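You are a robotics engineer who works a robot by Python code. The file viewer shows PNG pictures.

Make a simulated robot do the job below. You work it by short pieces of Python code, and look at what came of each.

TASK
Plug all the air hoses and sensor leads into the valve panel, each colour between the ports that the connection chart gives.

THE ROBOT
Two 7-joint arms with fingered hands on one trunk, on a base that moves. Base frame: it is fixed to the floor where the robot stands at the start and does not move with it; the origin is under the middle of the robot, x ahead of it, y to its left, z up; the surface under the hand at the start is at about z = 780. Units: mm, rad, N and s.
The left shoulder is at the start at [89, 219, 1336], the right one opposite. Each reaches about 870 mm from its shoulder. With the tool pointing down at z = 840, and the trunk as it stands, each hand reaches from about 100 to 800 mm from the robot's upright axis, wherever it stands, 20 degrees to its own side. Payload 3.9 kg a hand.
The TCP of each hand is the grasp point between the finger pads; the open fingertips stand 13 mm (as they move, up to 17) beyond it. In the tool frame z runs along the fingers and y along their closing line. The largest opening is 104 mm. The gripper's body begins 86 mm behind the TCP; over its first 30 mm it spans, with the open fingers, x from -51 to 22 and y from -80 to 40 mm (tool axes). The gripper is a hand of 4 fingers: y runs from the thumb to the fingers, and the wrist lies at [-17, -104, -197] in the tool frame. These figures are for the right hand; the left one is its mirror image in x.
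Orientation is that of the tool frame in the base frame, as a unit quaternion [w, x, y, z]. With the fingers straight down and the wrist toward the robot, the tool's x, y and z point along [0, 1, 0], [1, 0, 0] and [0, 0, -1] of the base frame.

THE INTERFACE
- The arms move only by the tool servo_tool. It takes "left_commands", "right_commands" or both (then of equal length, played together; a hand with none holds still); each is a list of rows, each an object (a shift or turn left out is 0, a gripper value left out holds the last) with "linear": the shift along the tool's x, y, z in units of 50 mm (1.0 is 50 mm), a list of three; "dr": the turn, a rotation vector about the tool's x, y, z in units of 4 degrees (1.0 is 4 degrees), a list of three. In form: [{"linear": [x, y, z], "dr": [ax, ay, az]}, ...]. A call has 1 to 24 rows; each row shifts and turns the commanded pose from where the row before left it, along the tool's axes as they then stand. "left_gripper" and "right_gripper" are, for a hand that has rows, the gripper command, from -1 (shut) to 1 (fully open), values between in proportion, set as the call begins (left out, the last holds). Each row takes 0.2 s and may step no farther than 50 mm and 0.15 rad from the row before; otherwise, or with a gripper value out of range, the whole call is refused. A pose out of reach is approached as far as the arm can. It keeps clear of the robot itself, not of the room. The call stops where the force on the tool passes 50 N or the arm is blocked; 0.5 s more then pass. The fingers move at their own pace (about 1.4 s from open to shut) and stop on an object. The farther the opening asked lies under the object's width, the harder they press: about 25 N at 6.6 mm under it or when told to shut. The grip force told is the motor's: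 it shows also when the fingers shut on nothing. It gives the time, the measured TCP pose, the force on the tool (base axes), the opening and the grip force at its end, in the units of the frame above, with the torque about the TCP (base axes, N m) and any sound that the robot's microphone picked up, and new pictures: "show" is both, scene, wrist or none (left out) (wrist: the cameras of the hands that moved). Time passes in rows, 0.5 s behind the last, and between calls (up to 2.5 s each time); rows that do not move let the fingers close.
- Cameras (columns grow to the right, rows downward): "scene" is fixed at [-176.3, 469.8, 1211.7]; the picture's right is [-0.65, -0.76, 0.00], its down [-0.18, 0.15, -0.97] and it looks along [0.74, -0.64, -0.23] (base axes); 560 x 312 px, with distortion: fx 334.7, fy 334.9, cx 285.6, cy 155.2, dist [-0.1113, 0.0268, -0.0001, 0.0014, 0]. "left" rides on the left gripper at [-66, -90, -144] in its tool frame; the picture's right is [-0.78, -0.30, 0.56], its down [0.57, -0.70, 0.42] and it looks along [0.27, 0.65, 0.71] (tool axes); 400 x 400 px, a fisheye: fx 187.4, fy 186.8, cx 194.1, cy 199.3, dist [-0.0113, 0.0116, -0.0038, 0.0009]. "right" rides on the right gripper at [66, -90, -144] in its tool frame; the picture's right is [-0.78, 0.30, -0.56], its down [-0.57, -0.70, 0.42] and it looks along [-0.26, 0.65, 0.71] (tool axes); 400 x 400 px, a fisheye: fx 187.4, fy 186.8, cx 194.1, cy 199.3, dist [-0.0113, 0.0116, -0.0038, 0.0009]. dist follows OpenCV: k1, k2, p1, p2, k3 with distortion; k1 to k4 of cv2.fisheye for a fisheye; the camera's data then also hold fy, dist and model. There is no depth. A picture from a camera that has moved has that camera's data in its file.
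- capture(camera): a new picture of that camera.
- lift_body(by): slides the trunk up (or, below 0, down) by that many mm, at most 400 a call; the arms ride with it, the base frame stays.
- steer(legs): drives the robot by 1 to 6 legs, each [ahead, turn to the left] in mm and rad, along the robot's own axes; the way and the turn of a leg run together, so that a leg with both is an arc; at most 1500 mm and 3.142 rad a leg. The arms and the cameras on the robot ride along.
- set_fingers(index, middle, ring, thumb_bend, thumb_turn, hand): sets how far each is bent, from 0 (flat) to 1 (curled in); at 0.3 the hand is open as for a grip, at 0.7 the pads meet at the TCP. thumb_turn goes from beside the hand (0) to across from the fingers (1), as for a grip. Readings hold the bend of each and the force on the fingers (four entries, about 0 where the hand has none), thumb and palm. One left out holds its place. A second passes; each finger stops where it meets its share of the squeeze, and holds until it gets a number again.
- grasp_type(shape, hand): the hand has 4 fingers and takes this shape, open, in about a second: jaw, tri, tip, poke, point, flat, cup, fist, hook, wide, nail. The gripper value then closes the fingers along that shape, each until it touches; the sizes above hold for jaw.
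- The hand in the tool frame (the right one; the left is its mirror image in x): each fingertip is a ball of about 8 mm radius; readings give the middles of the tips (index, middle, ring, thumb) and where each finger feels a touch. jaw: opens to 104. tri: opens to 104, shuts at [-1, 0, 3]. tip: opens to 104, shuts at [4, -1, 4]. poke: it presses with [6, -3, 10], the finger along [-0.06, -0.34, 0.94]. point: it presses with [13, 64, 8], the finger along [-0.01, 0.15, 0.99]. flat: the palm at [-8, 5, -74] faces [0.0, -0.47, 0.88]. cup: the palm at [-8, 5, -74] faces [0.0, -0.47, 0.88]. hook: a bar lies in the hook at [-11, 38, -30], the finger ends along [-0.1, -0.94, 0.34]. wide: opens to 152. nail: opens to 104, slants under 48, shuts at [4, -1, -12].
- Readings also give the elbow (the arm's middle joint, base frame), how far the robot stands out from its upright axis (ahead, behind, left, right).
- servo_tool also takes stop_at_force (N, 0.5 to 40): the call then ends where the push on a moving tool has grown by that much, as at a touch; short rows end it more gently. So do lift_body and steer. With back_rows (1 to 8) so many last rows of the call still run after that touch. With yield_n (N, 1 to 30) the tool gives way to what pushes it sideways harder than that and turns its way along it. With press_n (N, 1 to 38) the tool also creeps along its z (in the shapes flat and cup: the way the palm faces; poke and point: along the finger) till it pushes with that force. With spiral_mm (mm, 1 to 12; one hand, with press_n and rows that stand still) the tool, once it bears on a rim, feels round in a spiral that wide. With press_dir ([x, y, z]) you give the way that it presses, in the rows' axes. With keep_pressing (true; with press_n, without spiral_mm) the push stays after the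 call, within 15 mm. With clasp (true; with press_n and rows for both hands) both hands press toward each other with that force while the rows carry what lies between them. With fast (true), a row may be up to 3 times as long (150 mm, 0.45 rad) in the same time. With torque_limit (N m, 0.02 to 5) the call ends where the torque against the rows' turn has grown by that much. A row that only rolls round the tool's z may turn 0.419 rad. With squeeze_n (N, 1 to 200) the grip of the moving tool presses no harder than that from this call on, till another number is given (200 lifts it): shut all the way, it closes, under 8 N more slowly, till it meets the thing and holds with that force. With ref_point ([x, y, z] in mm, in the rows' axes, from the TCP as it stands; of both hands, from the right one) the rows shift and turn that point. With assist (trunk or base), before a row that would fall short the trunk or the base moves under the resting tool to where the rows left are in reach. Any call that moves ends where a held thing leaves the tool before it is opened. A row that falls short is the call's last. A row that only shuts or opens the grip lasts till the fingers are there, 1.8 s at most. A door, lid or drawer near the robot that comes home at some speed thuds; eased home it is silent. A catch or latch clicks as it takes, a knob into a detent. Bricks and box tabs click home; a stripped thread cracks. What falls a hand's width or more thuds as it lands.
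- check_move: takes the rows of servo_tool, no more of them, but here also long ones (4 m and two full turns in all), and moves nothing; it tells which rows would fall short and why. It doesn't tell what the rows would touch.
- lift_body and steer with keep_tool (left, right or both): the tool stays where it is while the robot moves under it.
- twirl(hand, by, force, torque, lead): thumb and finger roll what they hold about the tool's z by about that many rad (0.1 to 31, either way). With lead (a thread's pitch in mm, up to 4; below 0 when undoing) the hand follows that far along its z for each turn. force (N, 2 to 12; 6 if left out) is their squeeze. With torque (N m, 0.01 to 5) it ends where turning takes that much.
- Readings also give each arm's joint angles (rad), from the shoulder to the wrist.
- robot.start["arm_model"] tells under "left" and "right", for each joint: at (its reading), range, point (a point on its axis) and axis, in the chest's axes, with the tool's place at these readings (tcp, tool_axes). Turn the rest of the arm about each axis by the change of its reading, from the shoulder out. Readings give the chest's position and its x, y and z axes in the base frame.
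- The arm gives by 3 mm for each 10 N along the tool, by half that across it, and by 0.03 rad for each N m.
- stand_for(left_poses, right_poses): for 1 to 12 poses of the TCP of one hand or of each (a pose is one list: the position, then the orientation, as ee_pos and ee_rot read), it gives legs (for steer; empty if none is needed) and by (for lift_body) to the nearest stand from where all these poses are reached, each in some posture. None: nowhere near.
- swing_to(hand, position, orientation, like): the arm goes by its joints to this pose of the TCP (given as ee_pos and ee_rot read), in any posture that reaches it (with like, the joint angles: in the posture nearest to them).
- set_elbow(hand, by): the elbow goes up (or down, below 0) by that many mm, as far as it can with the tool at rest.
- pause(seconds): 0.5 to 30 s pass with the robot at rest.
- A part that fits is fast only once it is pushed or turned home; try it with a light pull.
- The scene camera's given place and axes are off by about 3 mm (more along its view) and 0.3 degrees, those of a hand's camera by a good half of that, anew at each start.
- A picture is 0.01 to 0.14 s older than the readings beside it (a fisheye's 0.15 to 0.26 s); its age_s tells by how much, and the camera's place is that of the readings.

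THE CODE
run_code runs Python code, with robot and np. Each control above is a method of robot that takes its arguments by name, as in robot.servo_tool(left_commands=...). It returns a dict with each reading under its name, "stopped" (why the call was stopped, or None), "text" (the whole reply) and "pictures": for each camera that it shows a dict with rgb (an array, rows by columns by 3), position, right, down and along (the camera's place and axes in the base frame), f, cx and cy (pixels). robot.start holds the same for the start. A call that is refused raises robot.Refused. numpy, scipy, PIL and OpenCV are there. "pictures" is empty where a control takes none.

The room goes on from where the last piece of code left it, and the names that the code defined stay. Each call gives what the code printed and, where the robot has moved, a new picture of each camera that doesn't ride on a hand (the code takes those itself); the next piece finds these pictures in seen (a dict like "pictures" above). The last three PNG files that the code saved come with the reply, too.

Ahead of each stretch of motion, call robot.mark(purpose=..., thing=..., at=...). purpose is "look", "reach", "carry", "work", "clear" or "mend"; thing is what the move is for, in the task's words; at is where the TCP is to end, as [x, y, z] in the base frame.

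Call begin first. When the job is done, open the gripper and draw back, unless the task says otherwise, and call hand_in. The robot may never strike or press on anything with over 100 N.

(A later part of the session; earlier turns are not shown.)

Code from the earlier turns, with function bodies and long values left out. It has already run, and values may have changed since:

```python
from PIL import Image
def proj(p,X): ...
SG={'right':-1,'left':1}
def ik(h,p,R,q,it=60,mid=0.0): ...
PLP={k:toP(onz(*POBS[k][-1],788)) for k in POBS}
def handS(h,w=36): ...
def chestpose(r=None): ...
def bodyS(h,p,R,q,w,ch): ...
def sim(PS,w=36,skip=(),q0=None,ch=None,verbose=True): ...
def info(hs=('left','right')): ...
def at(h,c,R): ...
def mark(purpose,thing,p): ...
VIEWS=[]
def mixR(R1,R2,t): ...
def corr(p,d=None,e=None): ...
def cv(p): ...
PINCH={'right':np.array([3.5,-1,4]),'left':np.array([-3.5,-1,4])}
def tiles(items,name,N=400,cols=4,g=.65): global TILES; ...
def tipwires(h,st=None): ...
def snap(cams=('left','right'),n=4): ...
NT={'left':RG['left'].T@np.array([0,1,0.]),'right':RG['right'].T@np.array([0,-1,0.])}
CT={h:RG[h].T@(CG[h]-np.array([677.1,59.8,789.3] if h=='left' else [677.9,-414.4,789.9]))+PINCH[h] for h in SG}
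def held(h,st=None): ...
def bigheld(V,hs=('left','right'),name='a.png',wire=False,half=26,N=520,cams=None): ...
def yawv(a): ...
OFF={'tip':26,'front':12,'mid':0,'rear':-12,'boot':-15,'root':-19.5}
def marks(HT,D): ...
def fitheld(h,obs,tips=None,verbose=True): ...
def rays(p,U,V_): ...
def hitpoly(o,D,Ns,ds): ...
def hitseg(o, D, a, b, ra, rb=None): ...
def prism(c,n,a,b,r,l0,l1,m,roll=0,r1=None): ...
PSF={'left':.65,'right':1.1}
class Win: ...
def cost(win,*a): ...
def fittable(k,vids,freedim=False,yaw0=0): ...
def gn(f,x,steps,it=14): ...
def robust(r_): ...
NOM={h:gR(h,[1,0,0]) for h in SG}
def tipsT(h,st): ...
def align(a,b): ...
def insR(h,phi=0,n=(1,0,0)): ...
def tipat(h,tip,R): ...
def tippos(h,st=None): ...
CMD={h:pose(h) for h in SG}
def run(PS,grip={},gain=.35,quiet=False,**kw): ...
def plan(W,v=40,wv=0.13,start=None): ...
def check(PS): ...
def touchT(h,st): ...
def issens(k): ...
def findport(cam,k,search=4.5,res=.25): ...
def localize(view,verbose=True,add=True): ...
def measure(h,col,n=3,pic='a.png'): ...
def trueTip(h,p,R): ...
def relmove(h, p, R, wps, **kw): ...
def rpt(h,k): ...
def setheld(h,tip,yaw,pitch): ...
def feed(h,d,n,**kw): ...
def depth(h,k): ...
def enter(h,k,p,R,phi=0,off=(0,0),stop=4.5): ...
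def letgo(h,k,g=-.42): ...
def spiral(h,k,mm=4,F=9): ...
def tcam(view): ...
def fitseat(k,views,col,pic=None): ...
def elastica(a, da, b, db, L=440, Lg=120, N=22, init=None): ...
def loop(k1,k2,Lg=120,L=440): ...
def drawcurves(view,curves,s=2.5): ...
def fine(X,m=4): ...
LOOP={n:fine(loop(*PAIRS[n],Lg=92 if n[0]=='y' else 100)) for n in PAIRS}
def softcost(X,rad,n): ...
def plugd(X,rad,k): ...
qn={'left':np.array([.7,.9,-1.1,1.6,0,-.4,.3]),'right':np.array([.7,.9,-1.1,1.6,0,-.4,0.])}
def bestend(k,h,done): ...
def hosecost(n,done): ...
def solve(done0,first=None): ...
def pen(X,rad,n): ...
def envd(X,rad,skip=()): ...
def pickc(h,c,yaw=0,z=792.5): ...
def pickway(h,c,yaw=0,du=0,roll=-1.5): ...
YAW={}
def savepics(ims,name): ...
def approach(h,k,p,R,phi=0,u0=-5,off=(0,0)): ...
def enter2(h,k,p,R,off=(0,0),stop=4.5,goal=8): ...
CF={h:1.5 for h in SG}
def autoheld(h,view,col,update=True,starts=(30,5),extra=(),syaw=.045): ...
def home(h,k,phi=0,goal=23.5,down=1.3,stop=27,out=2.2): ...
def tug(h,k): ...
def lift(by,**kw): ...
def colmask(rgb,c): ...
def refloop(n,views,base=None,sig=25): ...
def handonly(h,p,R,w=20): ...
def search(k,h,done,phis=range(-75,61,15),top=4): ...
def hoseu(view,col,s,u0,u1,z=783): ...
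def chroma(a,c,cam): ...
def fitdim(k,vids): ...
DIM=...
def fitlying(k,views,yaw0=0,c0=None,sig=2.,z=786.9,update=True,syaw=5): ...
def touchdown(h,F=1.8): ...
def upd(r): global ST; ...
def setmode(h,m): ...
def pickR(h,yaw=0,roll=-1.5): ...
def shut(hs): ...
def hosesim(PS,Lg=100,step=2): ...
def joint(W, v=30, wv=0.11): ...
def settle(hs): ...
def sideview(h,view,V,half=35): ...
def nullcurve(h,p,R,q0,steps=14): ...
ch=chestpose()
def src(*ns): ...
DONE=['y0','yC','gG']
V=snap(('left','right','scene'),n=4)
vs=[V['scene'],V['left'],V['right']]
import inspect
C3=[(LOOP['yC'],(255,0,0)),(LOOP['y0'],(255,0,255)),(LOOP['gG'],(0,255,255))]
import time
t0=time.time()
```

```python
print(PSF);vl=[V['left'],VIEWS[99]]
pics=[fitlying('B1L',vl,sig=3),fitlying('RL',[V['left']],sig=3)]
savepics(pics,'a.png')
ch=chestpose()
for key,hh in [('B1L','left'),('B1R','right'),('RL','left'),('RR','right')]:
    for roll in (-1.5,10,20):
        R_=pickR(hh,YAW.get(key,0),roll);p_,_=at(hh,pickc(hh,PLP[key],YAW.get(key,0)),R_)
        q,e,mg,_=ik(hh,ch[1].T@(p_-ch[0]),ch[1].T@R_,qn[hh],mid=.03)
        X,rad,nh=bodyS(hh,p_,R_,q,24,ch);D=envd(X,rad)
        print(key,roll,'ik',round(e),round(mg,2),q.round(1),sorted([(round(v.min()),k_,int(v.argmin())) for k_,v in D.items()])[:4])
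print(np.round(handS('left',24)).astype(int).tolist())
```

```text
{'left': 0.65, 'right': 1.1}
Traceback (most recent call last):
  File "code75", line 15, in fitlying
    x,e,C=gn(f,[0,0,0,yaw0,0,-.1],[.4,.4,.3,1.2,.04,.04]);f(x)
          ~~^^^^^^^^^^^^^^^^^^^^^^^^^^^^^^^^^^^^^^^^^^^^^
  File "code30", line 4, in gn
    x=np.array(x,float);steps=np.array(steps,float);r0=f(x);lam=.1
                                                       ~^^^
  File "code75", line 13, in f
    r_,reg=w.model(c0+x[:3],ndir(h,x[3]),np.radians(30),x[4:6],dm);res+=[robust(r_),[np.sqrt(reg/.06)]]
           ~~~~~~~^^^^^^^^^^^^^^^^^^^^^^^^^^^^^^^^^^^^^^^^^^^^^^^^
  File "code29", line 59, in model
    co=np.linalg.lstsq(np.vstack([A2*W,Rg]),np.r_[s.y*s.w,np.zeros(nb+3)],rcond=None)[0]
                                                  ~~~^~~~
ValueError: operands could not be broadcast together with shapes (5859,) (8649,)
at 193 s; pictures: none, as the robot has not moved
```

```python
vl=[V['left'],VIEWS[105]]
pics=[fitlying('B1L',vl[:1],sig=3),fitlying('RL',[V['left']],sig=3)]
savepics(pics,'a.png')
ch=chestpose()
for key,hh in [('B1L','left'),('B1R','right'),('RL','left'),('RR','right')]:
    for roll in (-1.5,10,20):
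        R_=pickR(hh,YAW.get(key,0),roll);p_,_=at(hh,pickc(hh,PLP[key],YAW.get(key,0)),R_)
        q,e,mg,_=ik(hh,ch[1].T@(p_-ch[0]),ch[1].T@R_,qn[hh],mid=.03)
        X,rad,nh=bodyS(hh,p_,R_,q,24,ch);D=envd(X,rad)
        print(key,roll,'ik',round(e),round(mg,2),q.round(1),sorted([(round(v.min()),k_,int(v.argmin())) for k_,v in D.items()])[:4])
print(np.round(handS('left',24)).astype(int).tolist())
```

```text
B1L [ 546.1 -105.9  787.1] moved [-4.8 -8.4  0.2] yaw 4.8 cost 95
RL [ 466.7 -115.6  786.8] moved [ 1.9  2.  -0.1] yaw -0.1 cost 60
B1L -1.5 ik 0 0.48 [ 0.2  0.1 -1.   1.2 -0.9 -1.5  1. ] [(1, 'table', 10), (7, '~yC', 29), (18, '~gG', 44), (96, 'V2B', 6)]
B1L 10 ik 0 0.48 [ 0.2  0.1 -1.   1.1 -1.1 -1.5  1.2] [(-2, 'table', 10), (17, '~yC', 9), (27, '~gG', 9), (101, 'V2B', 6)]
B1L 20 ik 0 0.47 [ 0.1  0.1 -1.   1.1 -1.2 -1.5  1.4] [(-6, 'table', 10), (26, '~yC', 9), (35, '~gG', 9), (108, 'V2B', 6)]
B1R -1.5 ik 0 0.73 [-0.1  0.4 -0.6  1.5 -0.9 -1.3  0.9] [(2, 'table', 10), (49, 'chart', 6), (75, '~y0', 44), (161, '~gG', 52)]
B1R 10 ik 0 0.79 [-0.2  0.4 -0.6  1.5 -1.1 -1.2  1.2] [(-2, 'table', 10), (52, 'chart', 0), (82, '~y0', 44), (183, '~yC', 53)]
B1R 20 ik 0 0.81 [-0.2  0.4 -0.6  1.4 -1.3 -1.2  1.4] [(-6, 'table', 10), (55, 'chart', 0), (89, '~y0', 44), (188, '~yC', 53)]
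RL -1.5 ik 0 0.4 [-0.   0.  -0.9  1.3 -1.1 -1.6  1. ] [(2, 'table', 10), (77, '~yC', 9), (78, '~gG', 9), (157, '~y0', 53)]
RL 10 ik 0 0.42 [-0.1  0.  -0.9  1.2 -1.3 -1.6  1.2] [(-2, 'table', 10), (86, '~gG', 9), (86, '~yC', 8), (164, '~y0', 53)]
RL 20 ik 0 0.41 [-0.1  0.  -0.9  1.2 -1.4 -1.6  1.4] [(-6, 'table', 10), (92, '~yC', 6), (95, '~gG', 9), (169, '~y0', 53)]
RR -1.5 ik 0 0.75 [-0.3  0.5 -0.6  1.7 -0.9 -1.3  1. ] [(2, 'table', 10), (97, 'chart', 6), (123, '~y0', 44), (215, '~gG', 52)]
RR 10 ik 0 0.8 [-0.3  0.5 -0.6  1.6 -1.1 -1.2  1.2] [(-2, 'table', 10), (100, 'chart', 0), (132, '~y0', 9), (238, '~gG', 52)]
RR 20 ik 0 0.78 [-0.4  0.5 -0.6  1.5 -1.3 -1.2  1.5] [(-6, 'table', 10), (103, 'chart', 0), (138, '~y0', 9), (244, '~yC', 53)]
[[-5, 19, 4, 8], [-5, 21, -2, 8], [-6, 23, -9, 9], [-6, 25, -15, 9], [-7, 27, -22, 10], [-8, 29, -30, 10], [-8, 32, -37, 10], [-10, 28, -52, 11], [-11, 25, -66, 12], [-12, 22, -80, 13], [-3, -21, 4, 8], [-3, -22, -3, 9], [-3, -23, -9, 10], [-3, -24, -16, 11], [-3, -24, -26, 12], [-3, -25, -35, 13], [-3, -25, -45, 14], [-4, -24, -58, 15], [-4, -23, -72, 17], [-5, -22, -85, 18], [11, -4, -46, 8], [11, -2, -41, 8], [11, 1, -37, 9], [11, 3, -32, 9], [11, 11, -33, 10], [11, 18, -33, 10], [11, 26, -34, 10], [11, 25, -49, 11], [11, 25, -65, 12], [11, 24, -80, 13], [30, -7, -54, 8], [31, -5, -49, 8], [31, -2, -44, 9], [32, 0, -39, 9], [33, 8, -39, 10], [33, 15, -39, 10], [34, 23, -39, 10], [35, 22, -54, 11], [36, 21, -69, 12], [37, 20, -84, 13], [30, 5, -95, 22], [29, -8, -103, 23], [29, -22, -112, 24], [28, -35, -120, 25], [-2, 5, -95, 22], [-1, -8, -103, 23], [-1, -22, -112, 24], [0, -35, -120, 25], [17, -45, -125, 36], [17, -58, -139, 41], [17, -71, -153, 46], [17, -88, -175, 49], [17, -104, -197, 52], [-68, -96, -151, 22], [-45, -90, -155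, 20]]
at 193 s; pictures: a.png
```

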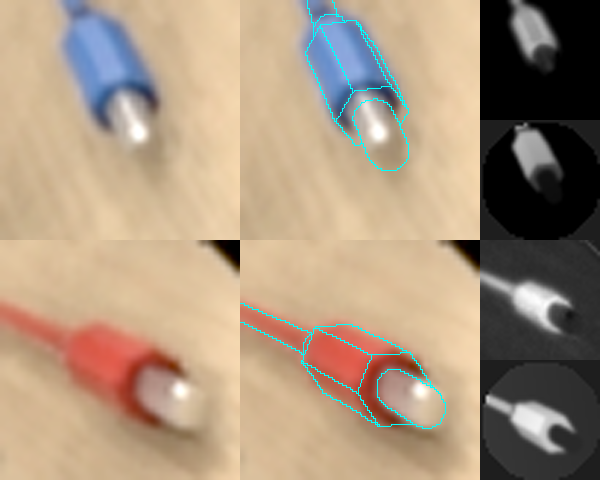

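```python
def pinchpos(h): p,R=CMD[h];return p+R@PINCH[h]
Rl=CMD['left'][1];Rr=CMD['right'][1]
hl=pickway('left',PLP['B1L'],YAW['B1L'],du=-6)[0];hr=pickway('right',PLP['B1R'],0)[0]
Wl=[at('left',[605,4,880],mixR(Rl,hl[1],.03)),at('left',[545,-8,875],mixR(Rl,hl[1],.3)),at('left',[505,-70,855],mixR(Rl,hl[1],.75)),hl]
Wr=[at('right',pinchpos('right')+[-22,-2,24],Rr),at('right',[590,-420,1085],mixR(Rr,hr[1],.25)),at('right',[505,-535,940],mixR(Rr,hr[1],.8)),hr]
PS=joint({'left':Wl,'right':Wr},v=36,wv=.12)
sim(PS,w=30);check(PS)
```

```text
left n 17 ikerr 0 margin (np.float64(0.15), 16, 6) q [ 0.65  0.33 -1.52  1.42 -0.2  -1.85  1.28] [('~yC', (4.9, 16, 8)), ('~gG', (13.5, 16, 9)), ('table', (33.8, 16, 10)), ('chest', (81.2, 16, 58))]
right n 17 ikerr 10 margin (np.float64(0.0), 7, 4) q [ 0.68  1.02 -1.7   1.83 -0.06 -1.69  1.57] [('GI', (8.5, 0, 10)), ('~gG', (14.5, 0, 10)), ('Gcyl', (28.8, 0, 0)), ('table', (33.8, 16, 10))]
arm-arm (48, 16)
check: every row is in reach
at 193 s; pictures: scene
```

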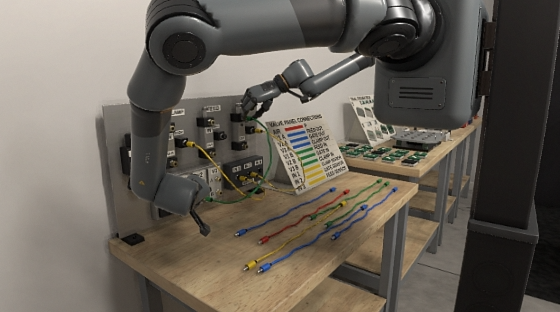

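```python
Wr=[at('right',pinchpos('right')+[-22,-2,24],Rr),at('right',[625,-450,1065],mixR(Rr,hr[1],.3)),at('right',[535,-560,915],mixR(Rr,hr[1],.85)),hr]
PS=joint({'left':Wl,'right':Wr},v=36,wv=.12)
sim(PS,w=30);t=check(PS)
if 'every row' in t:
    mark('reach','both plugs of a blue air hose',hl[0])
    r=run(PS,grip={'left':-.5,'right':-.5});info()
    V=snap(('left','right','scene'),n=4)
    localize(V['left']);localize(V['right'])
    pics=[fitlying('B1L',[V['left']],YAW['B1L'],sig=3),fitlying('B1R',[V['right']],0,sig=5)]
    savepics(pics,'a.png')
    Image.fromarray(np.hstack([np.array(Image.fromarray(V[c]['rgb']).resize((700,700),Image.LANCZOS)) for c in ('left','right')])).save('b.png')
```

```text
left n 17 ikerr 0 margin (np.float64(0.15), 16, 6) q [ 0.65  0.33 -1.52  1.42 -0.2  -1.85  1.28] [('~yC', (4.9, 16, 8)), ('~gG', (13.5, 16, 9)), ('table', (33.8, 16, 10)), ('chest', (81.5, 16, 58))]
right n 17 ikerr 0 margin (np.float64(0.17), 7, 4) q [ 0.65  1.02 -1.66  1.82 -0.08 -1.69  1.55] [('GI', (8.6, 0, 10)), ('~gG', (14.6, 0, 10)), ('Gcyl', (29.8, 0, 0)), ('table', (33.8, 16, 10))]
arm-arm (48, 16)
check: every row is in reach
left end err [-0.2  0.5 -0.4] [ 0.02  0.15 -0.05]
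right end err [-3.3  0.1 -0.9] [-0.14  0.38 -0.23]
left pinch [ 539.1 -115.8  824.6] F [-0.3 -0.3  0.1] w 25.6 gf 0.1 tips [-9.5, 20.1, 4.5] [0.7, -20.8, 2.5] ff [0.1, 0.0, 0.0, 0.0, 0.0, 0.0] q [ 0.65  0.33 -1.53  1.42 -0.19 -1.85  1.28]
right pinch [ 517.6 -560.9  824.1] F [-0.1 -0.9 -0.3] w 26.2 gf 0.0 tips [9.2, 20.2, 4.5] [0.3, -22.0, 2.8] ff [0.1, 0.1, 0.0, 0.0, 0.1, 0.0] q [ 0.65  1.01 -1.66  1.83 -0.08 -1.7   1.54]
loc v111 [ 0.23 -0.65  0.    0.08  0.06 -0.11] {'CI': [2.2, 0.5], 'FI': [1.5, 0.7], 'V2A': [1.2, 0.5], 'V3A': [1.2, -0.1], 'V3B': [1.1, 0.5]} rms 0.4
loc v112 [ 0.01 -1.91 -0.08  0.03  0.01 -0.24] {'IN3': [3.2, 0.1]} rms 0.6
B1L [ 546.4 -108.1  786.6] moved [ 0.3 -2.3 -0.3] yaw 4.3 cost 111
B1R [ 520.2 -585.4  786.8] moved [ -0.7 -13.9  -0.1] yaw -3.5 cost 75
at 197 s; pictures: scene, a.png, b.png
```

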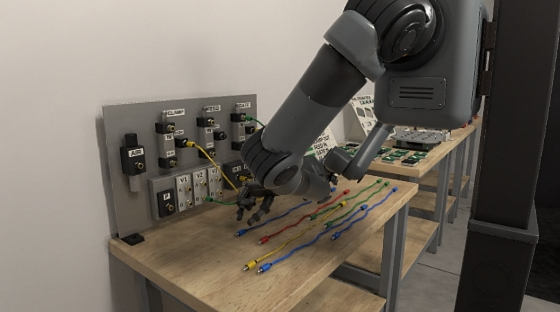

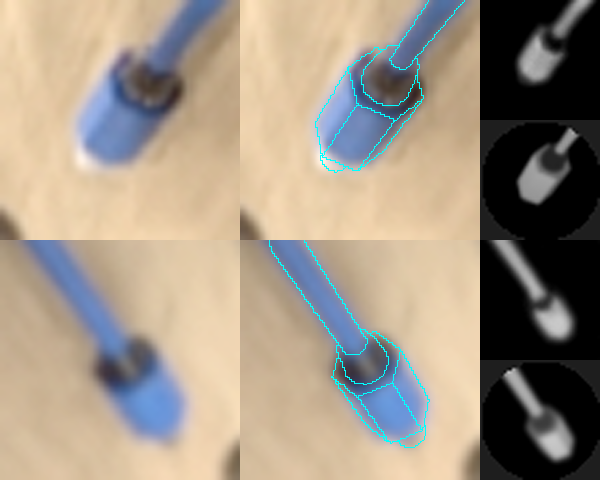

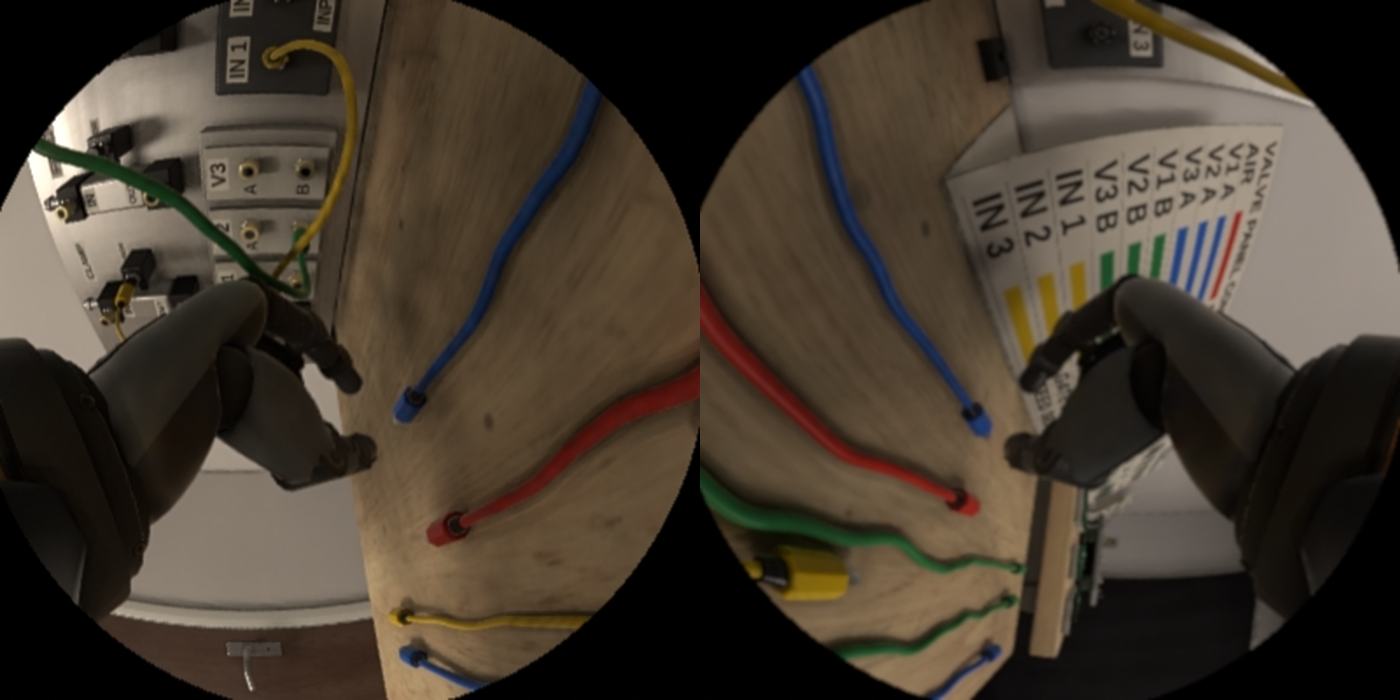

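```python
def descend(keys,V,z=793.5):
    W={}
    for key in keys:
        hh='left' if key[-1]=='L' else 'right';p,R=V[hh]['true'];pc,Rc=CMD[hh];Re=Rc@R.T
        Rk=pickR(hh,YAW[key]);c=pickc(hh,PLP[key],YAW[key],z);now=p+R@PINCH[hh]
        mid=c+[0,0,13]+(now-c)*[.15,.25,0]
        W[hh]=[(pc+(a-p),Re@b) for a,b in (at(hh,mid,Rk),at(hh,c,Rk))]
    return joint(W,v=12,wv=.08)
for hh in SG: setmode(hh,'grip')
PS=descend(['B1L','B1R'],V);sim(PS,w=26)
mark('reach','both plugs of a blue air hose',PS['left'][-1][0])
r=run(PS);info()
for hh in SG: print(np.round(tipwires(hh),1).tolist())
V=snap(('left','right'),n=3)
pics=[fitlying('B1L',[V['left']],YAW['B1L'],sig=2,update=False),fitlying('B1R',[V['right']],YAW['B1R'],sig=2,update=False)]
savepics(pics,'a.png')
```

```text
left n 5 ikerr 0 margin (np.float64(0.16), 0, 6) q [ 0.64  0.29 -1.55  1.29 -0.18 -1.78  1.33] [('table', (2.6, 4, 10)), ('~yC', (2.8, 2, 9)), ('~gG', (12.8, 1, 9)), ('chest', (73.8, 4, 58))]
right n 5 ikerr 0 margin (np.float64(0.32), 0, 6) q [ 0.62  0.97 -1.67  1.69 -0.06 -1.64  1.6 ] [('table', (3.0, 4, 10)), ('chart', (47.2, 4, 6)), ('~y0', (75.5, 3, 53)), ('~gG', (151.6, 0, 52))]
arm-arm (52, 0)
left end err [-0.3 -1.3  0.3] [-0.23  0.02 -0.  ]
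right end err [-0.2  0.1  2.6] [-0.04  0.13  0.19]
left pinch [ 545.9 -111.7  794. ] F [ 0.3 -0.5  0.7] w 25.6 gf 0.1 tips [-9.5, 20.1, 4.5] [0.7, -20.8, 2.5] ff [0.0, 0.0, 0.1, 0.1, 0.0, 0.0] q [ 0.64  0.29 -1.54  1.3  -0.19 -1.78  1.33]
right pinch [ 522.3 -581.   796.7] F [ 0.  -0.4 -0.3] w 26.2 gf 0.1 tips [9.2, 20.2, 4.5] [0.3, -22.0, 2.8] ff [0.0, 0.0, 0.0, 0.1, 0.0, 0.0] q [ 0.64  0.98 -1.68  1.71 -0.05 -1.64  1.6 ]
[[544.1, -582.4, 795.9], [501.2, -578.4, 796.5]]
[[567.6, -113.2, 793.0], [525.5, -111.1, 794.9]]
B1L [ 544.9 -109.9  786.1] moved [-1.5 -1.8 -0.8] yaw 4.9 cost 143
B1R [ 519.8 -585.5  786.4] moved [-0.4 -0.  -0.5] yaw -2.8 cost 108
at 199 s; pictures: scene, a.png
```

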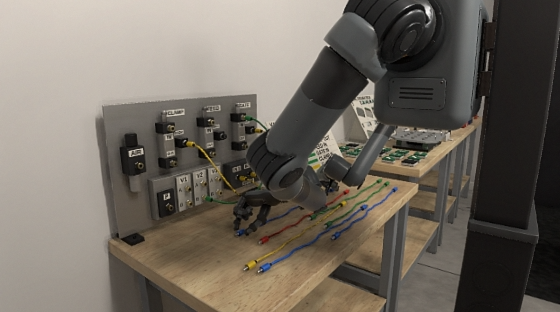

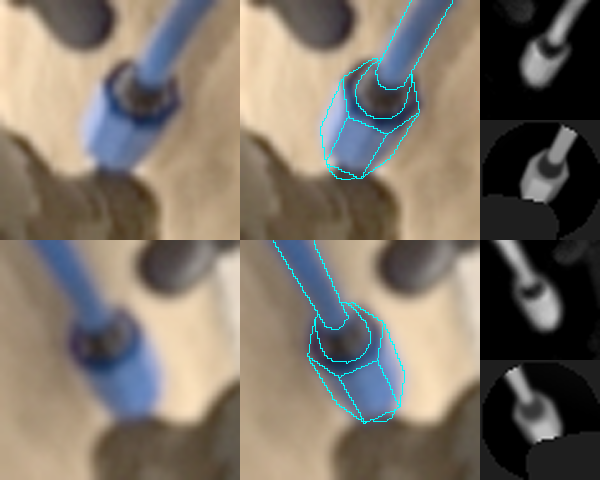

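```python
def touchdown2(h,lat=(0,0),F=1.8):
    pc,Rc=CMD[h];z0=min(t[2] for t in tipwires(h));d=z0-785.5;n=int(np.ceil(d/1.8))
    PS={h:[(pc+np.r_[np.array(lat)*min(1,(i+1)/2),-d*(i+1)/n],Rc) for i in range(n)]}
    r=run(PS,gain=0,quiet=True,stop_at_force=F);info([h]);print(np.round(tipwires(h),1).tolist())
touchdown2('right',(-2.3,-2.0));touchdown2('left',(-.8,-.5))
```

```text
>> stopped in row 5 (right hand): the force on the tool changed by as much as was asked; the commanded pose now lies on the row's line, as far along as the tool got
right pinch [ 518.2 -583.   789.3] F [-1.   0.1  0.6] w 26.3 gf 0.0 tips [9.2, 20.2, 4.5] [0.3, -22.0, 2.8] ff [0.0, 0.1, 0.0, 0.0, 0.9, 0.0] q [ 0.62  0.97 -1.68  1.69 -0.06 -1.63  1.61]
[[540.0, -584.4, 788.5], [497.0, -580.4, 789.1]]
>> stopped in row 5 (left hand): the force on the tool changed by as much as was asked; the commanded pose now lies on the row's line, as far along as the tool got
left pinch [ 544.6 -112.2  790.4] F [0.4 0.6 0.9] w 26.7 gf 0.0 tips [-9.5, 20.1, 4.5] [0.3, -21.9, 3.5] ff [0.0, 0.0, 0.0, 0.1, 0.8, 0.0] q [ 0.63  0.28 -1.54  1.28 -0.2  -1.77  1.34]
[[566.4, -113.7, 789.4], [523.3, -111.2, 790.1]]
at 202 s; pictures: scene
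```

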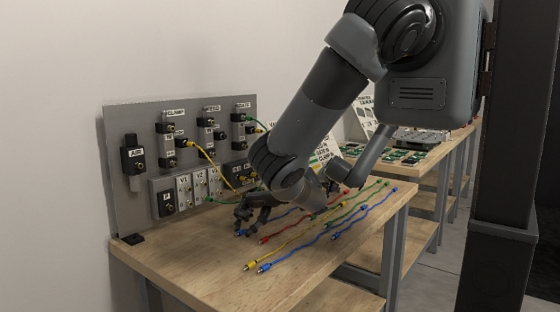

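```python
shut(['left','right']);ok=settle(['left','right']);print(ok)
V=snap(('left','right'),n=3)
ws=[autoheld(hh,V[hh],'B') for hh in ('left','right')]
savepics([w.pic(300) for w in ws],'a.png')
```

```text
left pinch [ 544.6 -112.5  790.6] F [-0.7 -0.6  1.7] w 9.6 gf 11.2 tips [-8.6, 9.8, 4.4] [0.8, -13.9, 2.2] ff [12.2, 0.0, 0.0, 0.1, 10.2, 0.0] q [ 0.63  0.28 -1.54  1.28 -0.2  -1.77  1.34]
right pinch [ 519.6 -583.4  790.2] F [-0.2 -0.5 -0.8] w 10.2 gf 10.7 tips [7.8, 11.7, 4.5] [-0.9, -13.8, 3.2] ff [11.2, 0.0, 0.0, 0.0, 10.8, 0.0] q [ 0.62  0.97 -1.68  1.69 -0.06 -1.63  1.61]
left touch [[-7.0, 6.0, 5.3], None, None, [-0.9, -9.0, 3.2]]
right touch [[5.3, 6.9, 4.2], None, None, [1.2, -7.2, 2.6]]
left pinch [ 545.9 -113.2  792.7] F [-0.6 -1.   0.1] w 9.6 gf 11.3 tips [-8.6, 9.8, 4.4] [0.8, -13.9, 2.2] ff [10.2, 0.1, 0.1, 0.0, 10.2, 0.0] q [ 0.63  0.29 -1.54  1.29 -0.2  -1.77  1.33]
right pinch [ 518.7 -583.7  793.4] F [-0.5  1.   0.1] w 10.6 gf 10.7 tips [7.8, 11.7, 4.5] [-0.3, -12.6, 2.8] ff [11.1, 0.1, 0.0, 0.0, 11.0, 0.0] q [ 0.62  0.98 -1.68  1.7  -0.06 -1.63  1.61]
left touch [[-6.0, 5.1, 4.9], None, None, [-1.0, -8.3, 3.3]]
right touch [[6.3, 6.8, 3.2], None, None, [1.0, -6.7, 2.7]]
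True
left v116 c [-0.3  1.1 -4.2] yaw 0.8 pitch 1.6 roll 21 tip [25.7  1.4 -3.5] cost 126 | touch [[0.4, -6.4, -1.2], [0.5, 7.8, 1.0]]
right v117 c [ 2.6  0.4 -2.7] yaw 1.4 pitch -4.8 roll 11 tip [28.5  1.  -4.9] cost 115 | touch [[-0.8, 8.1, 0.1], [0.3, -6.2, 1.7]]
at 204 s; pictures: scene, a.png
```

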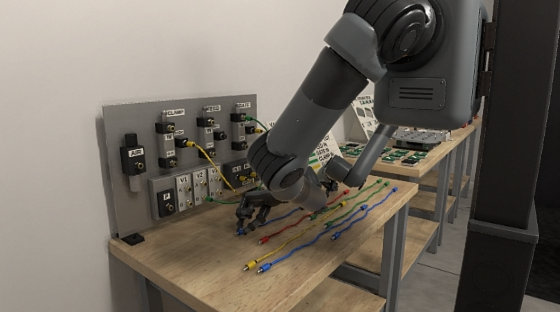

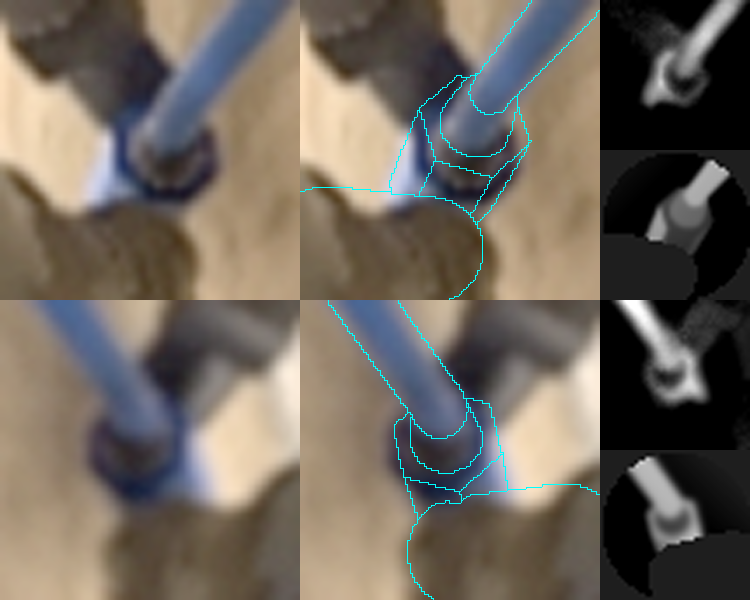

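```python
COFF={'Y':70,'G':70,'B':15,'R':40}
def chroma(a,c,cam):
    a=a.astype(float);R_,G_,B_=a[...,0],a[...,1],a[...,2]
    return {'Y':G_-1.1*B_,'G':G_-.88*R_,'B':B_-.8*R_,'R':R_-1.15*G_}[c]/(a.sum(-1)+COFF[c])*350
def autoheld(h,view,col,update=True,starts=((30,0,0),(5,0,0),(20,3,-2),(45,3,2)),extra=(),syaw=.045,sc=2.):
    cam=corr(view);st=view['st'];p,R=view['tool'];Q=NOM[h]
    cq=dict(cam);cq['position']=Q@((cam['position']-p)@R-PINCH[h])
    for k in ['right','down','along']: cq[k]=Q@(cam[k]@R)
    T=(tipsT(h,st)-PINCH[h])@Q.T;mid=T.mean(0);pl=T[0]-T[1];pl/=np.linalg.norm(pl)
    tc=touchT(h,st);tcq=None
    if tc is not None:
        tcq=(tc-PINCH[h])@Q.T;mid=(mid+2*tcq.mean(0))/3
    c0=Q@(CT[h]-PINCH[h]);n0=Q@NT[h];dm=DIM['Y' if col=='Y' else 'A']
    w=Win(cq,mid+[-4,0,-3],col,half=19)
    back=Q@np.array([0,-.25,-1.]);back/=np.linalg.norm(back);th=T[1]
    w.occ=hitseg(w.o,w.D,th-2*back,th+25*back,7.5)
    mk=w.down(np.isfinite(hitseg(w.o,w.D,th-3*back,th+25*back,8.8,10)));w.w*=np.clip(1-2*mk,0,1)
    def g(x): n=np.array([1,x[3],x[4]]);return x[:3],n/np.linalg.norm(n)
    def f(x):
        c,n=g(x);r_,reg=w.model(c,n,x[5],x[6:8],dm);d=c-mid;ex=[]
        for cam2,(p2,R2),name,uv,s in extra: ex+=list((proj(cam2,p2+R2@(Q.T@(c+OFF[name]*n)+PINCH[h]))[0]-uv)/s)
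        return np.r_[robust(r_)*.7,np.sqrt(reg/.06)*.7,d@pl/.5,n[1]/syaw,(c[0]-CF[h])/sc,(d[2]+3)/2,n[2]/.15,x[6]/.5,(x[7]+.2)/.5,ex]
    res=[]
    for ro,dx,dz in starts:
        res.append(gn(f,np.r_[CF[h]+dx,mid[1],np.clip(c0[2],-4,-1)+dz,0,np.clip(n0[2]/n0[0],-.1,.15),np.radians(ro),0,-.2],[.5,.3,.3,.02,.02,.08,.04,.04]))
    res.sort(key=lambda s:s[1]);x,e,C=res[0];f(x);c,n=g(x)
    print(h,'v%d'%view['id'],'c',c.round(1),'yaw %.1f pitch %.1f roll %.0f'%(np.degrees(np.arctan(x[3])),np.degrees(np.arctan(x[4])),np.degrees(x[5])),'tip',(c+26*n).round(1),'cost %.0f'%e,'| touch',None if tcq is None else tcq.round(1).tolist(),'| alt',[(round(s[1]),(g(s[0])[0]+26*g(s[0])[1]).round(1).tolist()) for s in res[1:]])
    if update: CT[h]=Q.T@c+PINCH[h];NT[h]=Q.T@n
    return w
for hh in SG: setheld(hh,[27.5,0,-3],0,0)
ws=[autoheld(hh,V[hh],'B') for hh in ('left','right')]
savepics([w.pic(400) for w in ws],'a.png')
```

```text
left v116 c [-0.7  1.1 -3.4] yaw -2.0 pitch 1.2 roll 41 tip [25.2  0.2 -2.9] cost 132 | touch [[0.4, -6.4, -1.2], [0.5, 7.8, 1.0]] | alt [(134, [26.6, 0.2, -3.1]), (134, [25.4, 1.3, -3.4]), (136, [25.9, 0.2, -2.8])]
right v117 c [ 2.7  0.4 -2.8] yaw 1.4 pitch -5.1 roll 12 tip [28.6  1.1 -5.1] cost 113 | touch [[-0.8, 8.1, 0.1], [0.3, -6.2, 1.7]] | alt [(113, [28.5, 1.3, -4.5]), (113, [28.0, 1.6, -5.0]), (114, [29.1, 0.7, -4.9])]
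at 204 s; pictures: a.png
```

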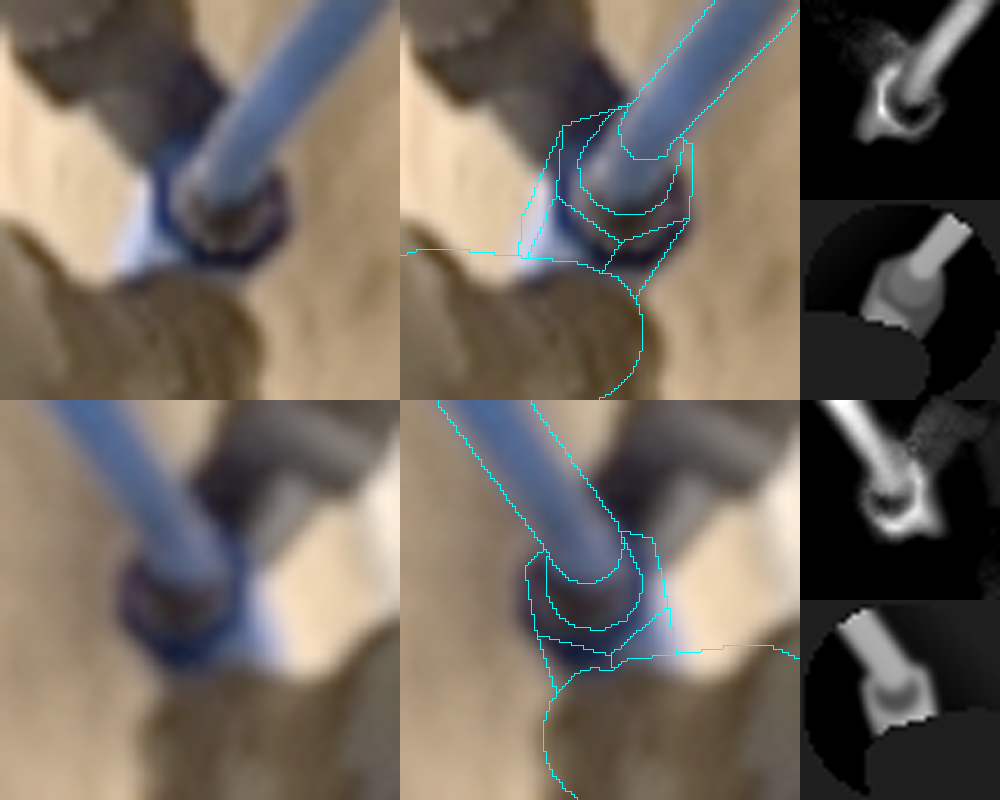

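```python
ws=[autoheld(hh,V[hh],'B',update=False,syaw=.25,sc=6,starts=((30,0,0),(5,6,0),(20,6,-2),(45,8,2),(15,10,0))) for hh in ('left','right')]
savepics([w.pic(400) for w in ws],'a.png')
V0=[VIEWS[114],VIEWS[115]]
its=[]
for hh,v0 in zip(('left','right'),V0):
    c=held(hh)[0]
    its+=[(cv(v0),c,40,[],'before '+v0['cam']),(cv(V[hh]),c,40,[],'after')]
tiles(its,'b.png',N=500,cols=2)
```

```text
left v116 c [-2.8  1.2 -3.4] yaw -6.2 pitch -1.5 roll 39 tip [23.  -1.6 -4.1] cost 128 | touch [[0.4, -6.4, -1.2], [0.5, 7.8, 1.0]] | alt [(131, [25.0, -2.7, -4.6]), (132, [25.8, -3.2, -5.4]), (134, [27.4, -2.4, -5.1]), (135, [28.1, -1.4, -5.1])]
right v117 c [ 3.7  0.6 -2.9] yaw 1.2 pitch -4.8 roll 10 tip [29.6  1.1 -5.1] cost 112 | touch [[-0.8, 8.1, 0.1], [0.3, -6.2, 1.7]] | alt [(112, [27.6, 2.4, -5.6]), (112, [30.2, 1.0, -4.8]), (112, [28.4, 2.1, -5.2]), (112, [27.3, 2.6, -5.2])]
at 204 s; pictures: a.png, b.png
```

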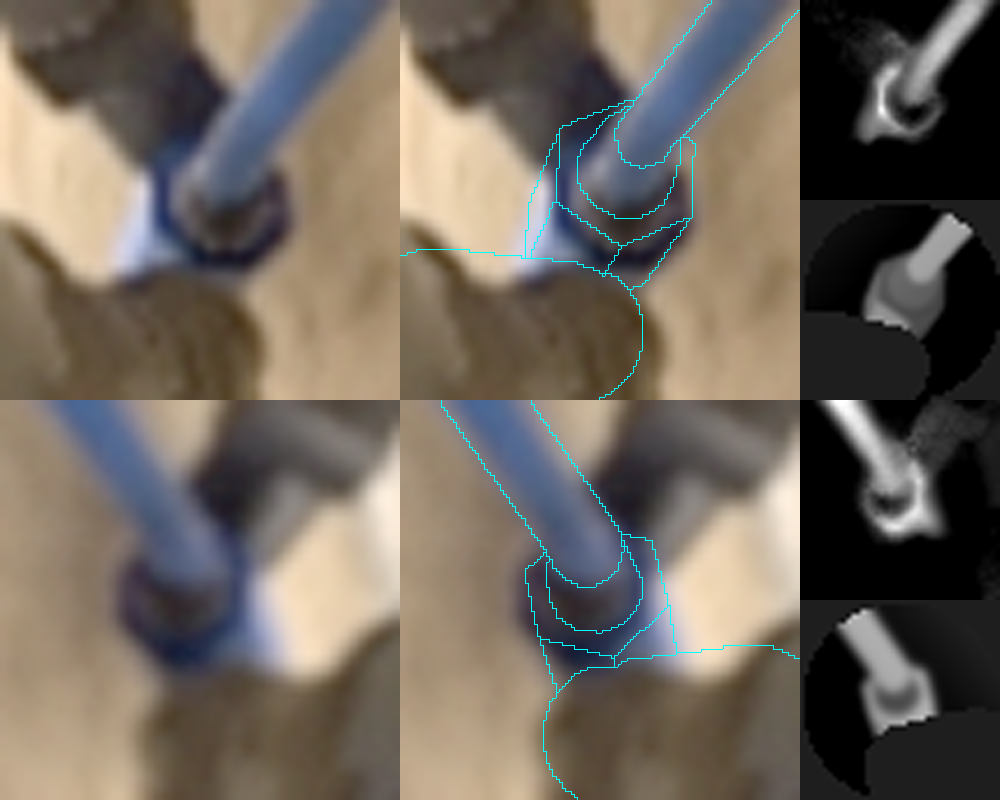

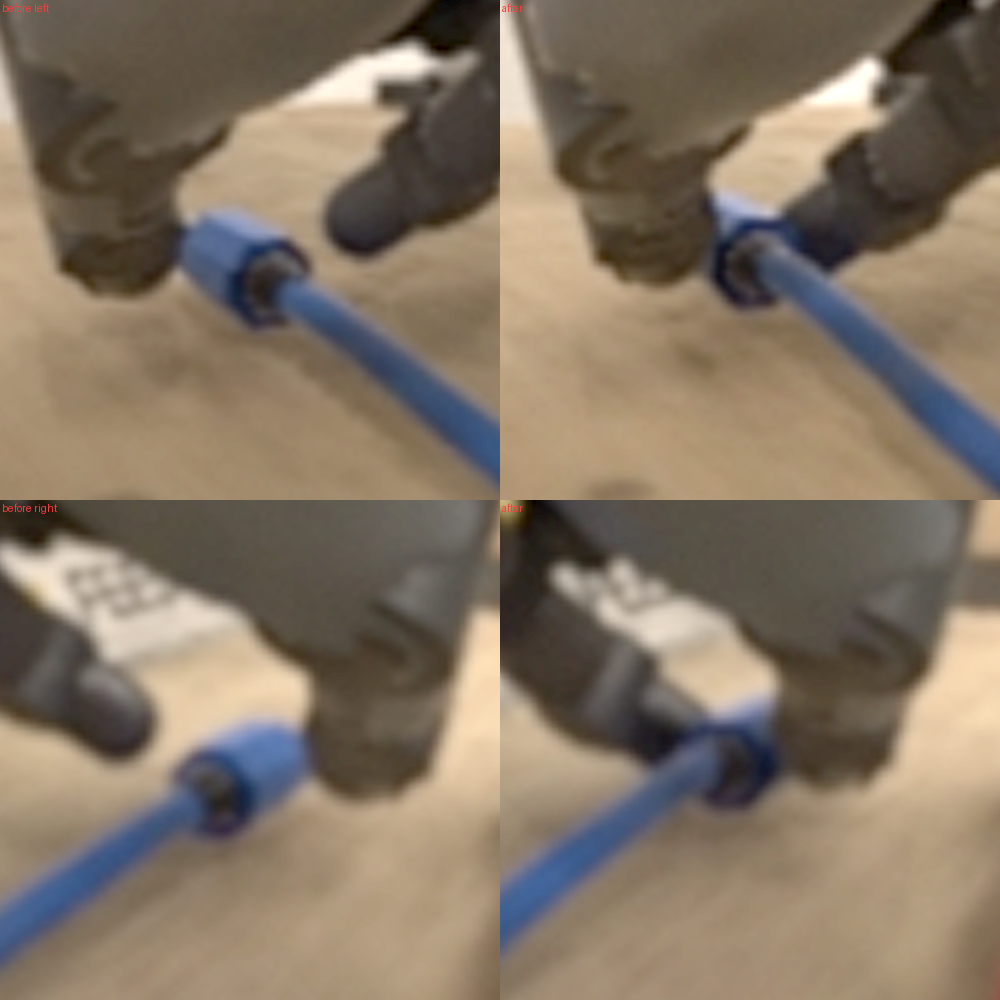

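```python
class Win3(Win):
    # chroma + log brightness, index finger as its own region
    def setup(s,wl=.5):
        a=s.rgb.astype(float);s.L=np.log(a.sum(-1)+12).ravel();s.wl=wl
    def model(s,c,n,roll,cd,dm):
        a=np.cross([0,0,1.],n);a/=np.linalg.norm(a);b=np.cross(n,a);L=dm['L']
        t0,f=hitpoly(s.o,s.D,*prism(c,n,a,b,dm['af'],-L,L,6,roll))
        t1,_=hitpoly(s.o,s.D,*prism(c,n,a,b,dm['rb2'],-L-dm['lb'],-L,12,0,dm['rb']))
        root=c-(L+dm['lb'])*n;dv=-n+cd[0]*a+cd[1]*b;dv/=np.linalg.norm(dv);k=root-n*1
        t2=np.minimum(hitseg(s.o,s.D,root+dm['rc']*n*.5,k,dm['rc']),hitseg(s.o,s.D,k,k+45*dv,dm['rc']))
        t3=hitseg(s.o,s.D,c+L*n,c+(L+dm['ln']-dm['rn']*.7)*n,dm['rn'])
        T=np.stack([t0,t1,t2,t3,s.occ]);w=T.argmin(0);w[np.isinf(T.min(0))]=-1
        cols=[]
        for i in range(8):
            m=(w==0)&(f==i)
            if m.sum()>3: cols.append(s.down(m))
        nb=len(cols);cols+=[s.down(w==2),s.down(w==1),s.down(w==3),s.down((w==-1)&s.idx),s.down(w==4)]
        bgm=s.down((w==-1)&~s.idx);A=np.array(cols+[bgm*x for x in s.bg]).T;W=s.w[:,None];m=A.shape[1]
        s.amp=max(np.percentile(s.y[s.w>0],95)-np.median(s.y[s.w>0]),10)
        Rg=np.zeros((nb+3,m));Rg[:nb+1,:nb+1]=(np.eye(nb+1)-1/(nb+1))*1.2;Rg[nb+1,nb+1]=1.5;Rg[nb+1,nb+4]=-1.5;Rg[nb+2,nb+2]=1.5;Rg[nb+2,nb+4]=-1.5
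        co=np.linalg.lstsq(np.vstack([A*W,Rg,1e-3*np.eye(m)]),np.r_[s.y*s.w,np.zeros(nb+3+m)],rcond=None)[0]
        cl=np.linalg.lstsq(np.vstack([A*W,.1*(np.eye(m)[:nb+5]-np.eye(m)[nb])]),np.r_[s.L*s.w,np.zeros(nb+5)],rcond=None)[0]
        s.fit=A@co;s.fitL=A@cl;s.lab=np.where(w==0,10+f,np.where((w==-1)&s.idx,-2,w)).reshape(s.n*s.ss,-1)
        return np.r_[(s.fit-s.y)*s.w/s.amp,(s.fitL-s.L)*s.w*s.wl],np.sum((Rg@co)**2)/s.amp**2
def autoheld3(h,view,col,update=True,starts=((30,0,0,.1),(5,0,0,0),(20,3,-2,.15),(45,3,1,.15)),extra=(),syaw=.06,sc=2.,wl=.35,half=15):
    cam=corr(view);st=view['st'];p,R=view['tool'];Q=NOM[h]
    cq=dict(cam);cq['position']=Q@((cam['position']-p)@R-PINCH[h])
    for k in ['right','down','along']: cq[k]=Q@(cam[k]@R)
    T=(tipsT(h,st)-PINCH[h])@Q.T;mid=T.mean(0);pl=T[0]-T[1];pl/=np.linalg.norm(pl)
    tc=touchT(h,st);tcq=None
    if tc is not None:
        tcq=(tc-PINCH[h])@Q.T;mid=(mid+2*tcq.mean(0))/3
    dm=DIM['Y' if col=='Y' else 'A']
    w=Win3(cq,mid+[-5,0,-3],col,half=half);w.setup(wl)
    back=Q@np.array([0,-.25,-1.]);back/=np.linalg.norm(back);th=T[1]
    w.occ=hitseg(w.o,w.D,th-2*back,th+25*back,7.5)
    bi=Q@np.array([SG[h]*-.08,.33,-.94]);w.idx=np.isfinite(hitseg(w.o,w.D,T[0],T[0]+35*bi,7.8))
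    mk=w.down(np.isfinite(hitseg(w.o,w.D,th-3*back,th+25*back,8.8,10)));w.w*=np.clip(1-2*mk,0,1)
    def g(x): n=np.array([1,x[3],x[4]]);return x[:3],n/np.linalg.norm(n)
    def f(x):
        c,n=g(x);r_,reg=w.model(c,n,x[5],x[6:8],dm);d=c-mid;ex=[]
        for cam2,(p2,R2),name,uv,s in extra: ex+=list((proj(cam2,p2+R2@(Q.T@(c+OFF[name]*n)+PINCH[h]))[0]-uv)/s)
        return np.r_[robust(r_)*.7,np.sqrt(reg/.06)*.7,d@pl/.6,n[1]/syaw,(c[0]-CF[h])/sc,(d[2]+3)/2,n[2]/.15,x[6]/.5,(x[7]+.2)/.5,ex]
    res=[]
    for ro,dx,dz,pi in starts:
        res.append(gn(f,np.r_[CF[h]+dx,mid[1],mid[2]-2.5+dz,0,pi,np.radians(ro),0,-.2],[.5,.3,.3,.02,.02,.08,.04,.04]))
    res.sort(key=lambda s:s[1]);x,e,C=res[0];f(x);c,n=g(x)
    print(h,'v%d'%view['id'],'c',c.round(1),'yaw %.1f pitch %.1f roll %.0f'%(np.degrees(np.arctan(x[3])),np.degrees(np.arctan(x[4])),np.degrees(x[5])),'tip',(c+26*n).round(1),'cost %.0f'%e,'| touch',None if tcq is None else tcq.round(1).tolist(),'| alt',[(round(s[1]),(g(s[0])[0]+26*g(s[0])[1]).round(1).tolist()) for s in res[1:]])
    if update: CT[h]=Q.T@c+PINCH[h];NT[h]=Q.T@n
    return w
ws=[autoheld3(hh,V[hh],'B',update=False) for hh in ('left','right')]+[autoheld3('right',VIEWS[i],'G',update=False) for i in (100,103)]
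savepics([w.pic(300) for w in ws],'a.png')
```

```text
left v116 c [ 2.1  1.1 -3.4] yaw -2.5 pitch 0.9 roll 36 tip [28.  0. -3.] cost 134 | touch [[0.4, -6.4, -1.2], [0.5, 7.8, 1.0]] | alt [(136, [27.9, 1.0, -3.3]), (138, [26.8, 3.0, -2.9]), (145, [26.4, 0.5, -4.4])]
right v117 c [-0.1  1.  -2.2] yaw -1.2 pitch -1.6 roll 27 tip [25.8  0.4 -3. ] cost 123 | touch [[-0.8, 8.1, 0.1], [0.3, -6.2, 1.7]] | alt [(126, [28.3, 0.4, -3.4]), (128, [25.6, 1.0, -3.6]), (129, [28.2, 1.6, -4.6])]
right v100 c [ 2.1 -0.1 -1.3] yaw 1.8 pitch 11.5 roll 30 tip [27.6  0.7  3.9] cost 72 | touch [[0.5, 6.9, -0.6], [0.7, -7.4, 0.4]] | alt [(72, [27.6, 0.5, 4.3]), (72, [27.4, 0.8, 4.0]), (77, [27.3, 0.7, 3.5])]
right v103 c [ 3.8  0.7 -1.7] yaw 0.6 pitch 9.9 roll 22 tip [29.4  0.9  2.8] cost 66 | touch [[-0.2, 8.1, -0.9], [0.1, -6.4, 1.1]] | alt [(66, [28.9, 1.4, 2.5]), (66, [28.8, 0.9, 3.7]), (66, [28.2, 1.6, 2.1])]
at 204 s; pictures: a.png
```

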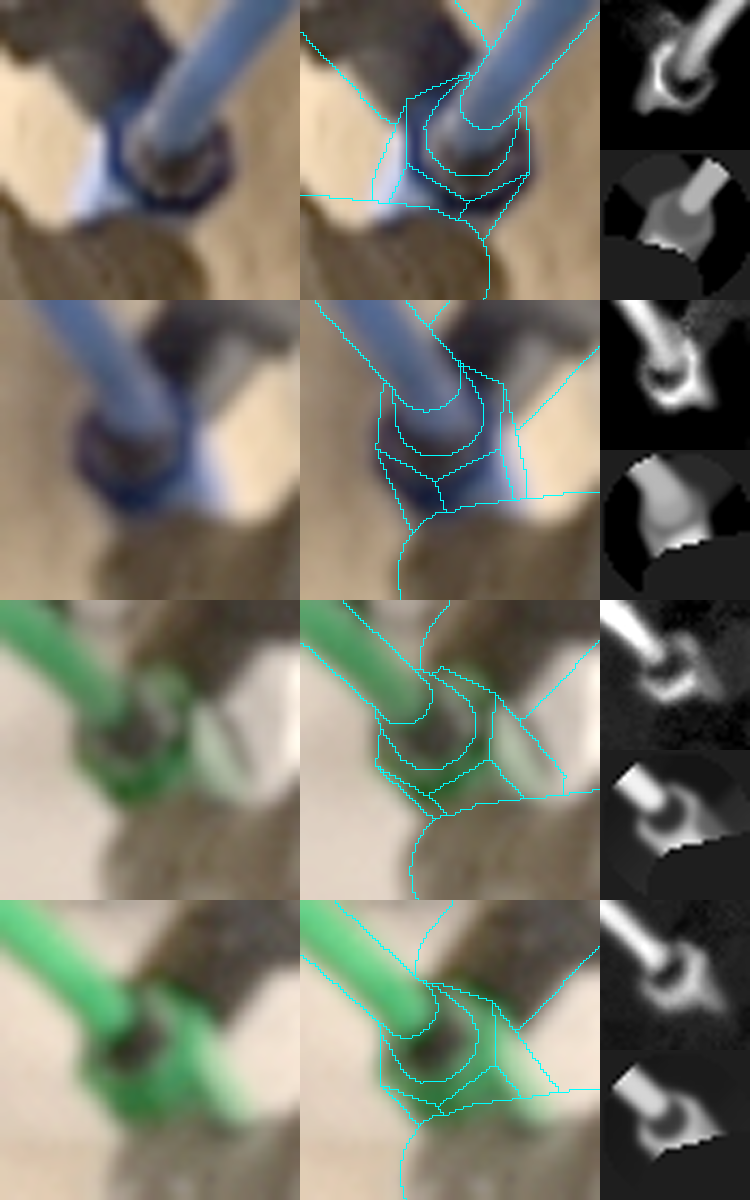

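```python
s_=inspect.getsource(Win3.model)
s_=s_.replace("k=root-n*1\n","k=root+n*s.kk\n").replace("t2=np.minimum(hitseg(s.o,s.D,root+dm['rc']*n*.5,k,dm['rc']),hitseg(s.o,s.D,k,k+45*dv,dm['rc']))","t2=hitseg(s.o,s.D,k,k+50*dv,dm['rc'])")
import textwrap;exec(textwrap.dedent(s_).replace('def model','def _m3'));Win3.model=_m3
s2=inspect.getsource(autoheld3).replace("for ro,dx,dz,pi in starts:","for ro,dx,dz,pi,ya in starts:").replace("mid[2]-2.5+dz,0,pi,","mid[2]-2.5+dz,-SG[h]*ya,pi,").replace("starts=((30,0,0,.1),(5,0,0,0),(20,3,-2,.15),(45,3,1,.15))","starts=((30,0,0,.1,0),(5,0,0,0,.1),(20,3,-2,.15,0),(45,2,0,.05,.2))")
exec(s2);SRC3=s2
for kk in (0,4,7.5):
    Win3.kk=kk;print(kk)
    ws=[autoheld3(hh,V[hh],'B',update=False,syaw=.2,sc=3,starts=((30,0,0,.1,.15),(30,0,0,.1,.3),(10,3,-1,.15,.2),(45,5,-1,.15,.1))) for hh in ('left','right')]+[autoheld3('right',VIEWS[103],'G',update=False)]
    savepics([w.pic(260) for w in ws],'k%d.png'%kk)
```

```text
0
left v116 c [ 1.4  1.3 -3.6] yaw 0.5 pitch -0.0 roll 36 tip [27.4  1.6 -3.6] cost 136 | touch [[0.4, -6.4, -1.2], [0.5, 7.8, 1.0]] | alt [(137, [27.0, -1.9, -4.1]), (252, [19.8, -4.2, -2.2]), (301, [23.8, -8.5, -3.8])]
right v117 c [ 2.5  0.8 -1.8] yaw 1.7 pitch 1.3 roll 24 tip [28.5  1.6 -1.2] cost 148 | touch [[-0.8, 8.1, 0.1], [0.3, -6.2, 1.7]] | alt [(264, [16.8, 13.5, -0.1]), (276, [21.3, 10.6, -2.4]), (287, [26.7, 6.5, 1.1])]
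right v103 c [ 3.3  0.6 -1.8] yaw 1.0 pitch 9.3 roll 21 tip [29.   1.   2.4] cost 64 | touch [[-0.2, 8.1, -0.9], [0.1, -6.4, 1.1]] | alt [(65, [29.5, 0.6, 2.3]), (65, [29.3, 0.6, 4.0]), (66, [28.4, 1.0, 2.1])]
4
left v116 c [ 1.2  1.3 -3.6] yaw 1.6 pitch -0.6 roll 35 tip [27.2  2.1 -3.9] cost 135 | touch [[0.4, -6.4, -1.2], [0.5, 7.8, 1.0]] | alt [(188, [22.6, 2.3, -1.5]), (192, [20.6, 1.0, -1.9]), (277, [21.2, -6.6, -4.7])]
right v117 c [-3.   0.2 -2.2] yaw -7.3 pitch 9.0 roll 60 tip [22.5 -3.1  1.9] cost 169 | touch [[-0.8, 8.1, 0.1], [0.3, -6.2, 1.7]] | alt [(208, [20.0, 4.6, -3.1]), (254, [21.0, 7.7, -3.0]), (254, [20.8, 7.4, -3.4])]
right v103 c [ 3.7  0.3 -1.3] yaw 0.9 pitch 8.9 roll 41 tip [29.4  0.7  2.7] cost 71 | touch [[-0.2, 8.1, -0.9], [0.1, -6.4, 1.1]] | alt [(71, [28.2, 1.6, -0.5]), (71, [29.3, 1.0, 1.2]), (72, [29.1, 0.9, -0.2])]
7.5
left v116 c [-3.6  1.5 -4. ] yaw 4.6 pitch 7.3 roll 51 tip [22.1  3.5 -0.7] cost 178 | touch [[0.4, -6.4, -1.2], [0.5, 7.8, 1.0]] | alt [(178, [22.3, 3.3, -0.7]), (182, [21.5, 2.9, -1.2]), (240, [23.4, -2.5, -4.5])]
right v117 c [-4.6  0.4 -2.4] yaw -4.5 pitch 4.7 roll 7 tip [21.2 -1.6 -0.2] cost 156 | touch [[-0.8, 8.1, 0.1], [0.3, -6.2, 1.7]] | alt [(171, [22.5, 0.6, -1.7]), (199, [20.1, 5.0, -3.7]), (229, [20.4, 9.0, -2.9])]
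right v103 c [ 3.   0.6 -2.3] yaw 0.8 pitch 4.7 roll 23 tip [28.9  1.  -0.2] cost 70 | touch [[-0.2, 8.1, -0.9], [0.1, -6.4, 1.1]] | alt [(71, [29.4, 0.7, 1.2]), (73, [29.1, 0.5, 1.9]), (75, [28.6, 1.3, 0.2])]
at 204 s; pictures: k0.png, k4.png, k7.png
```

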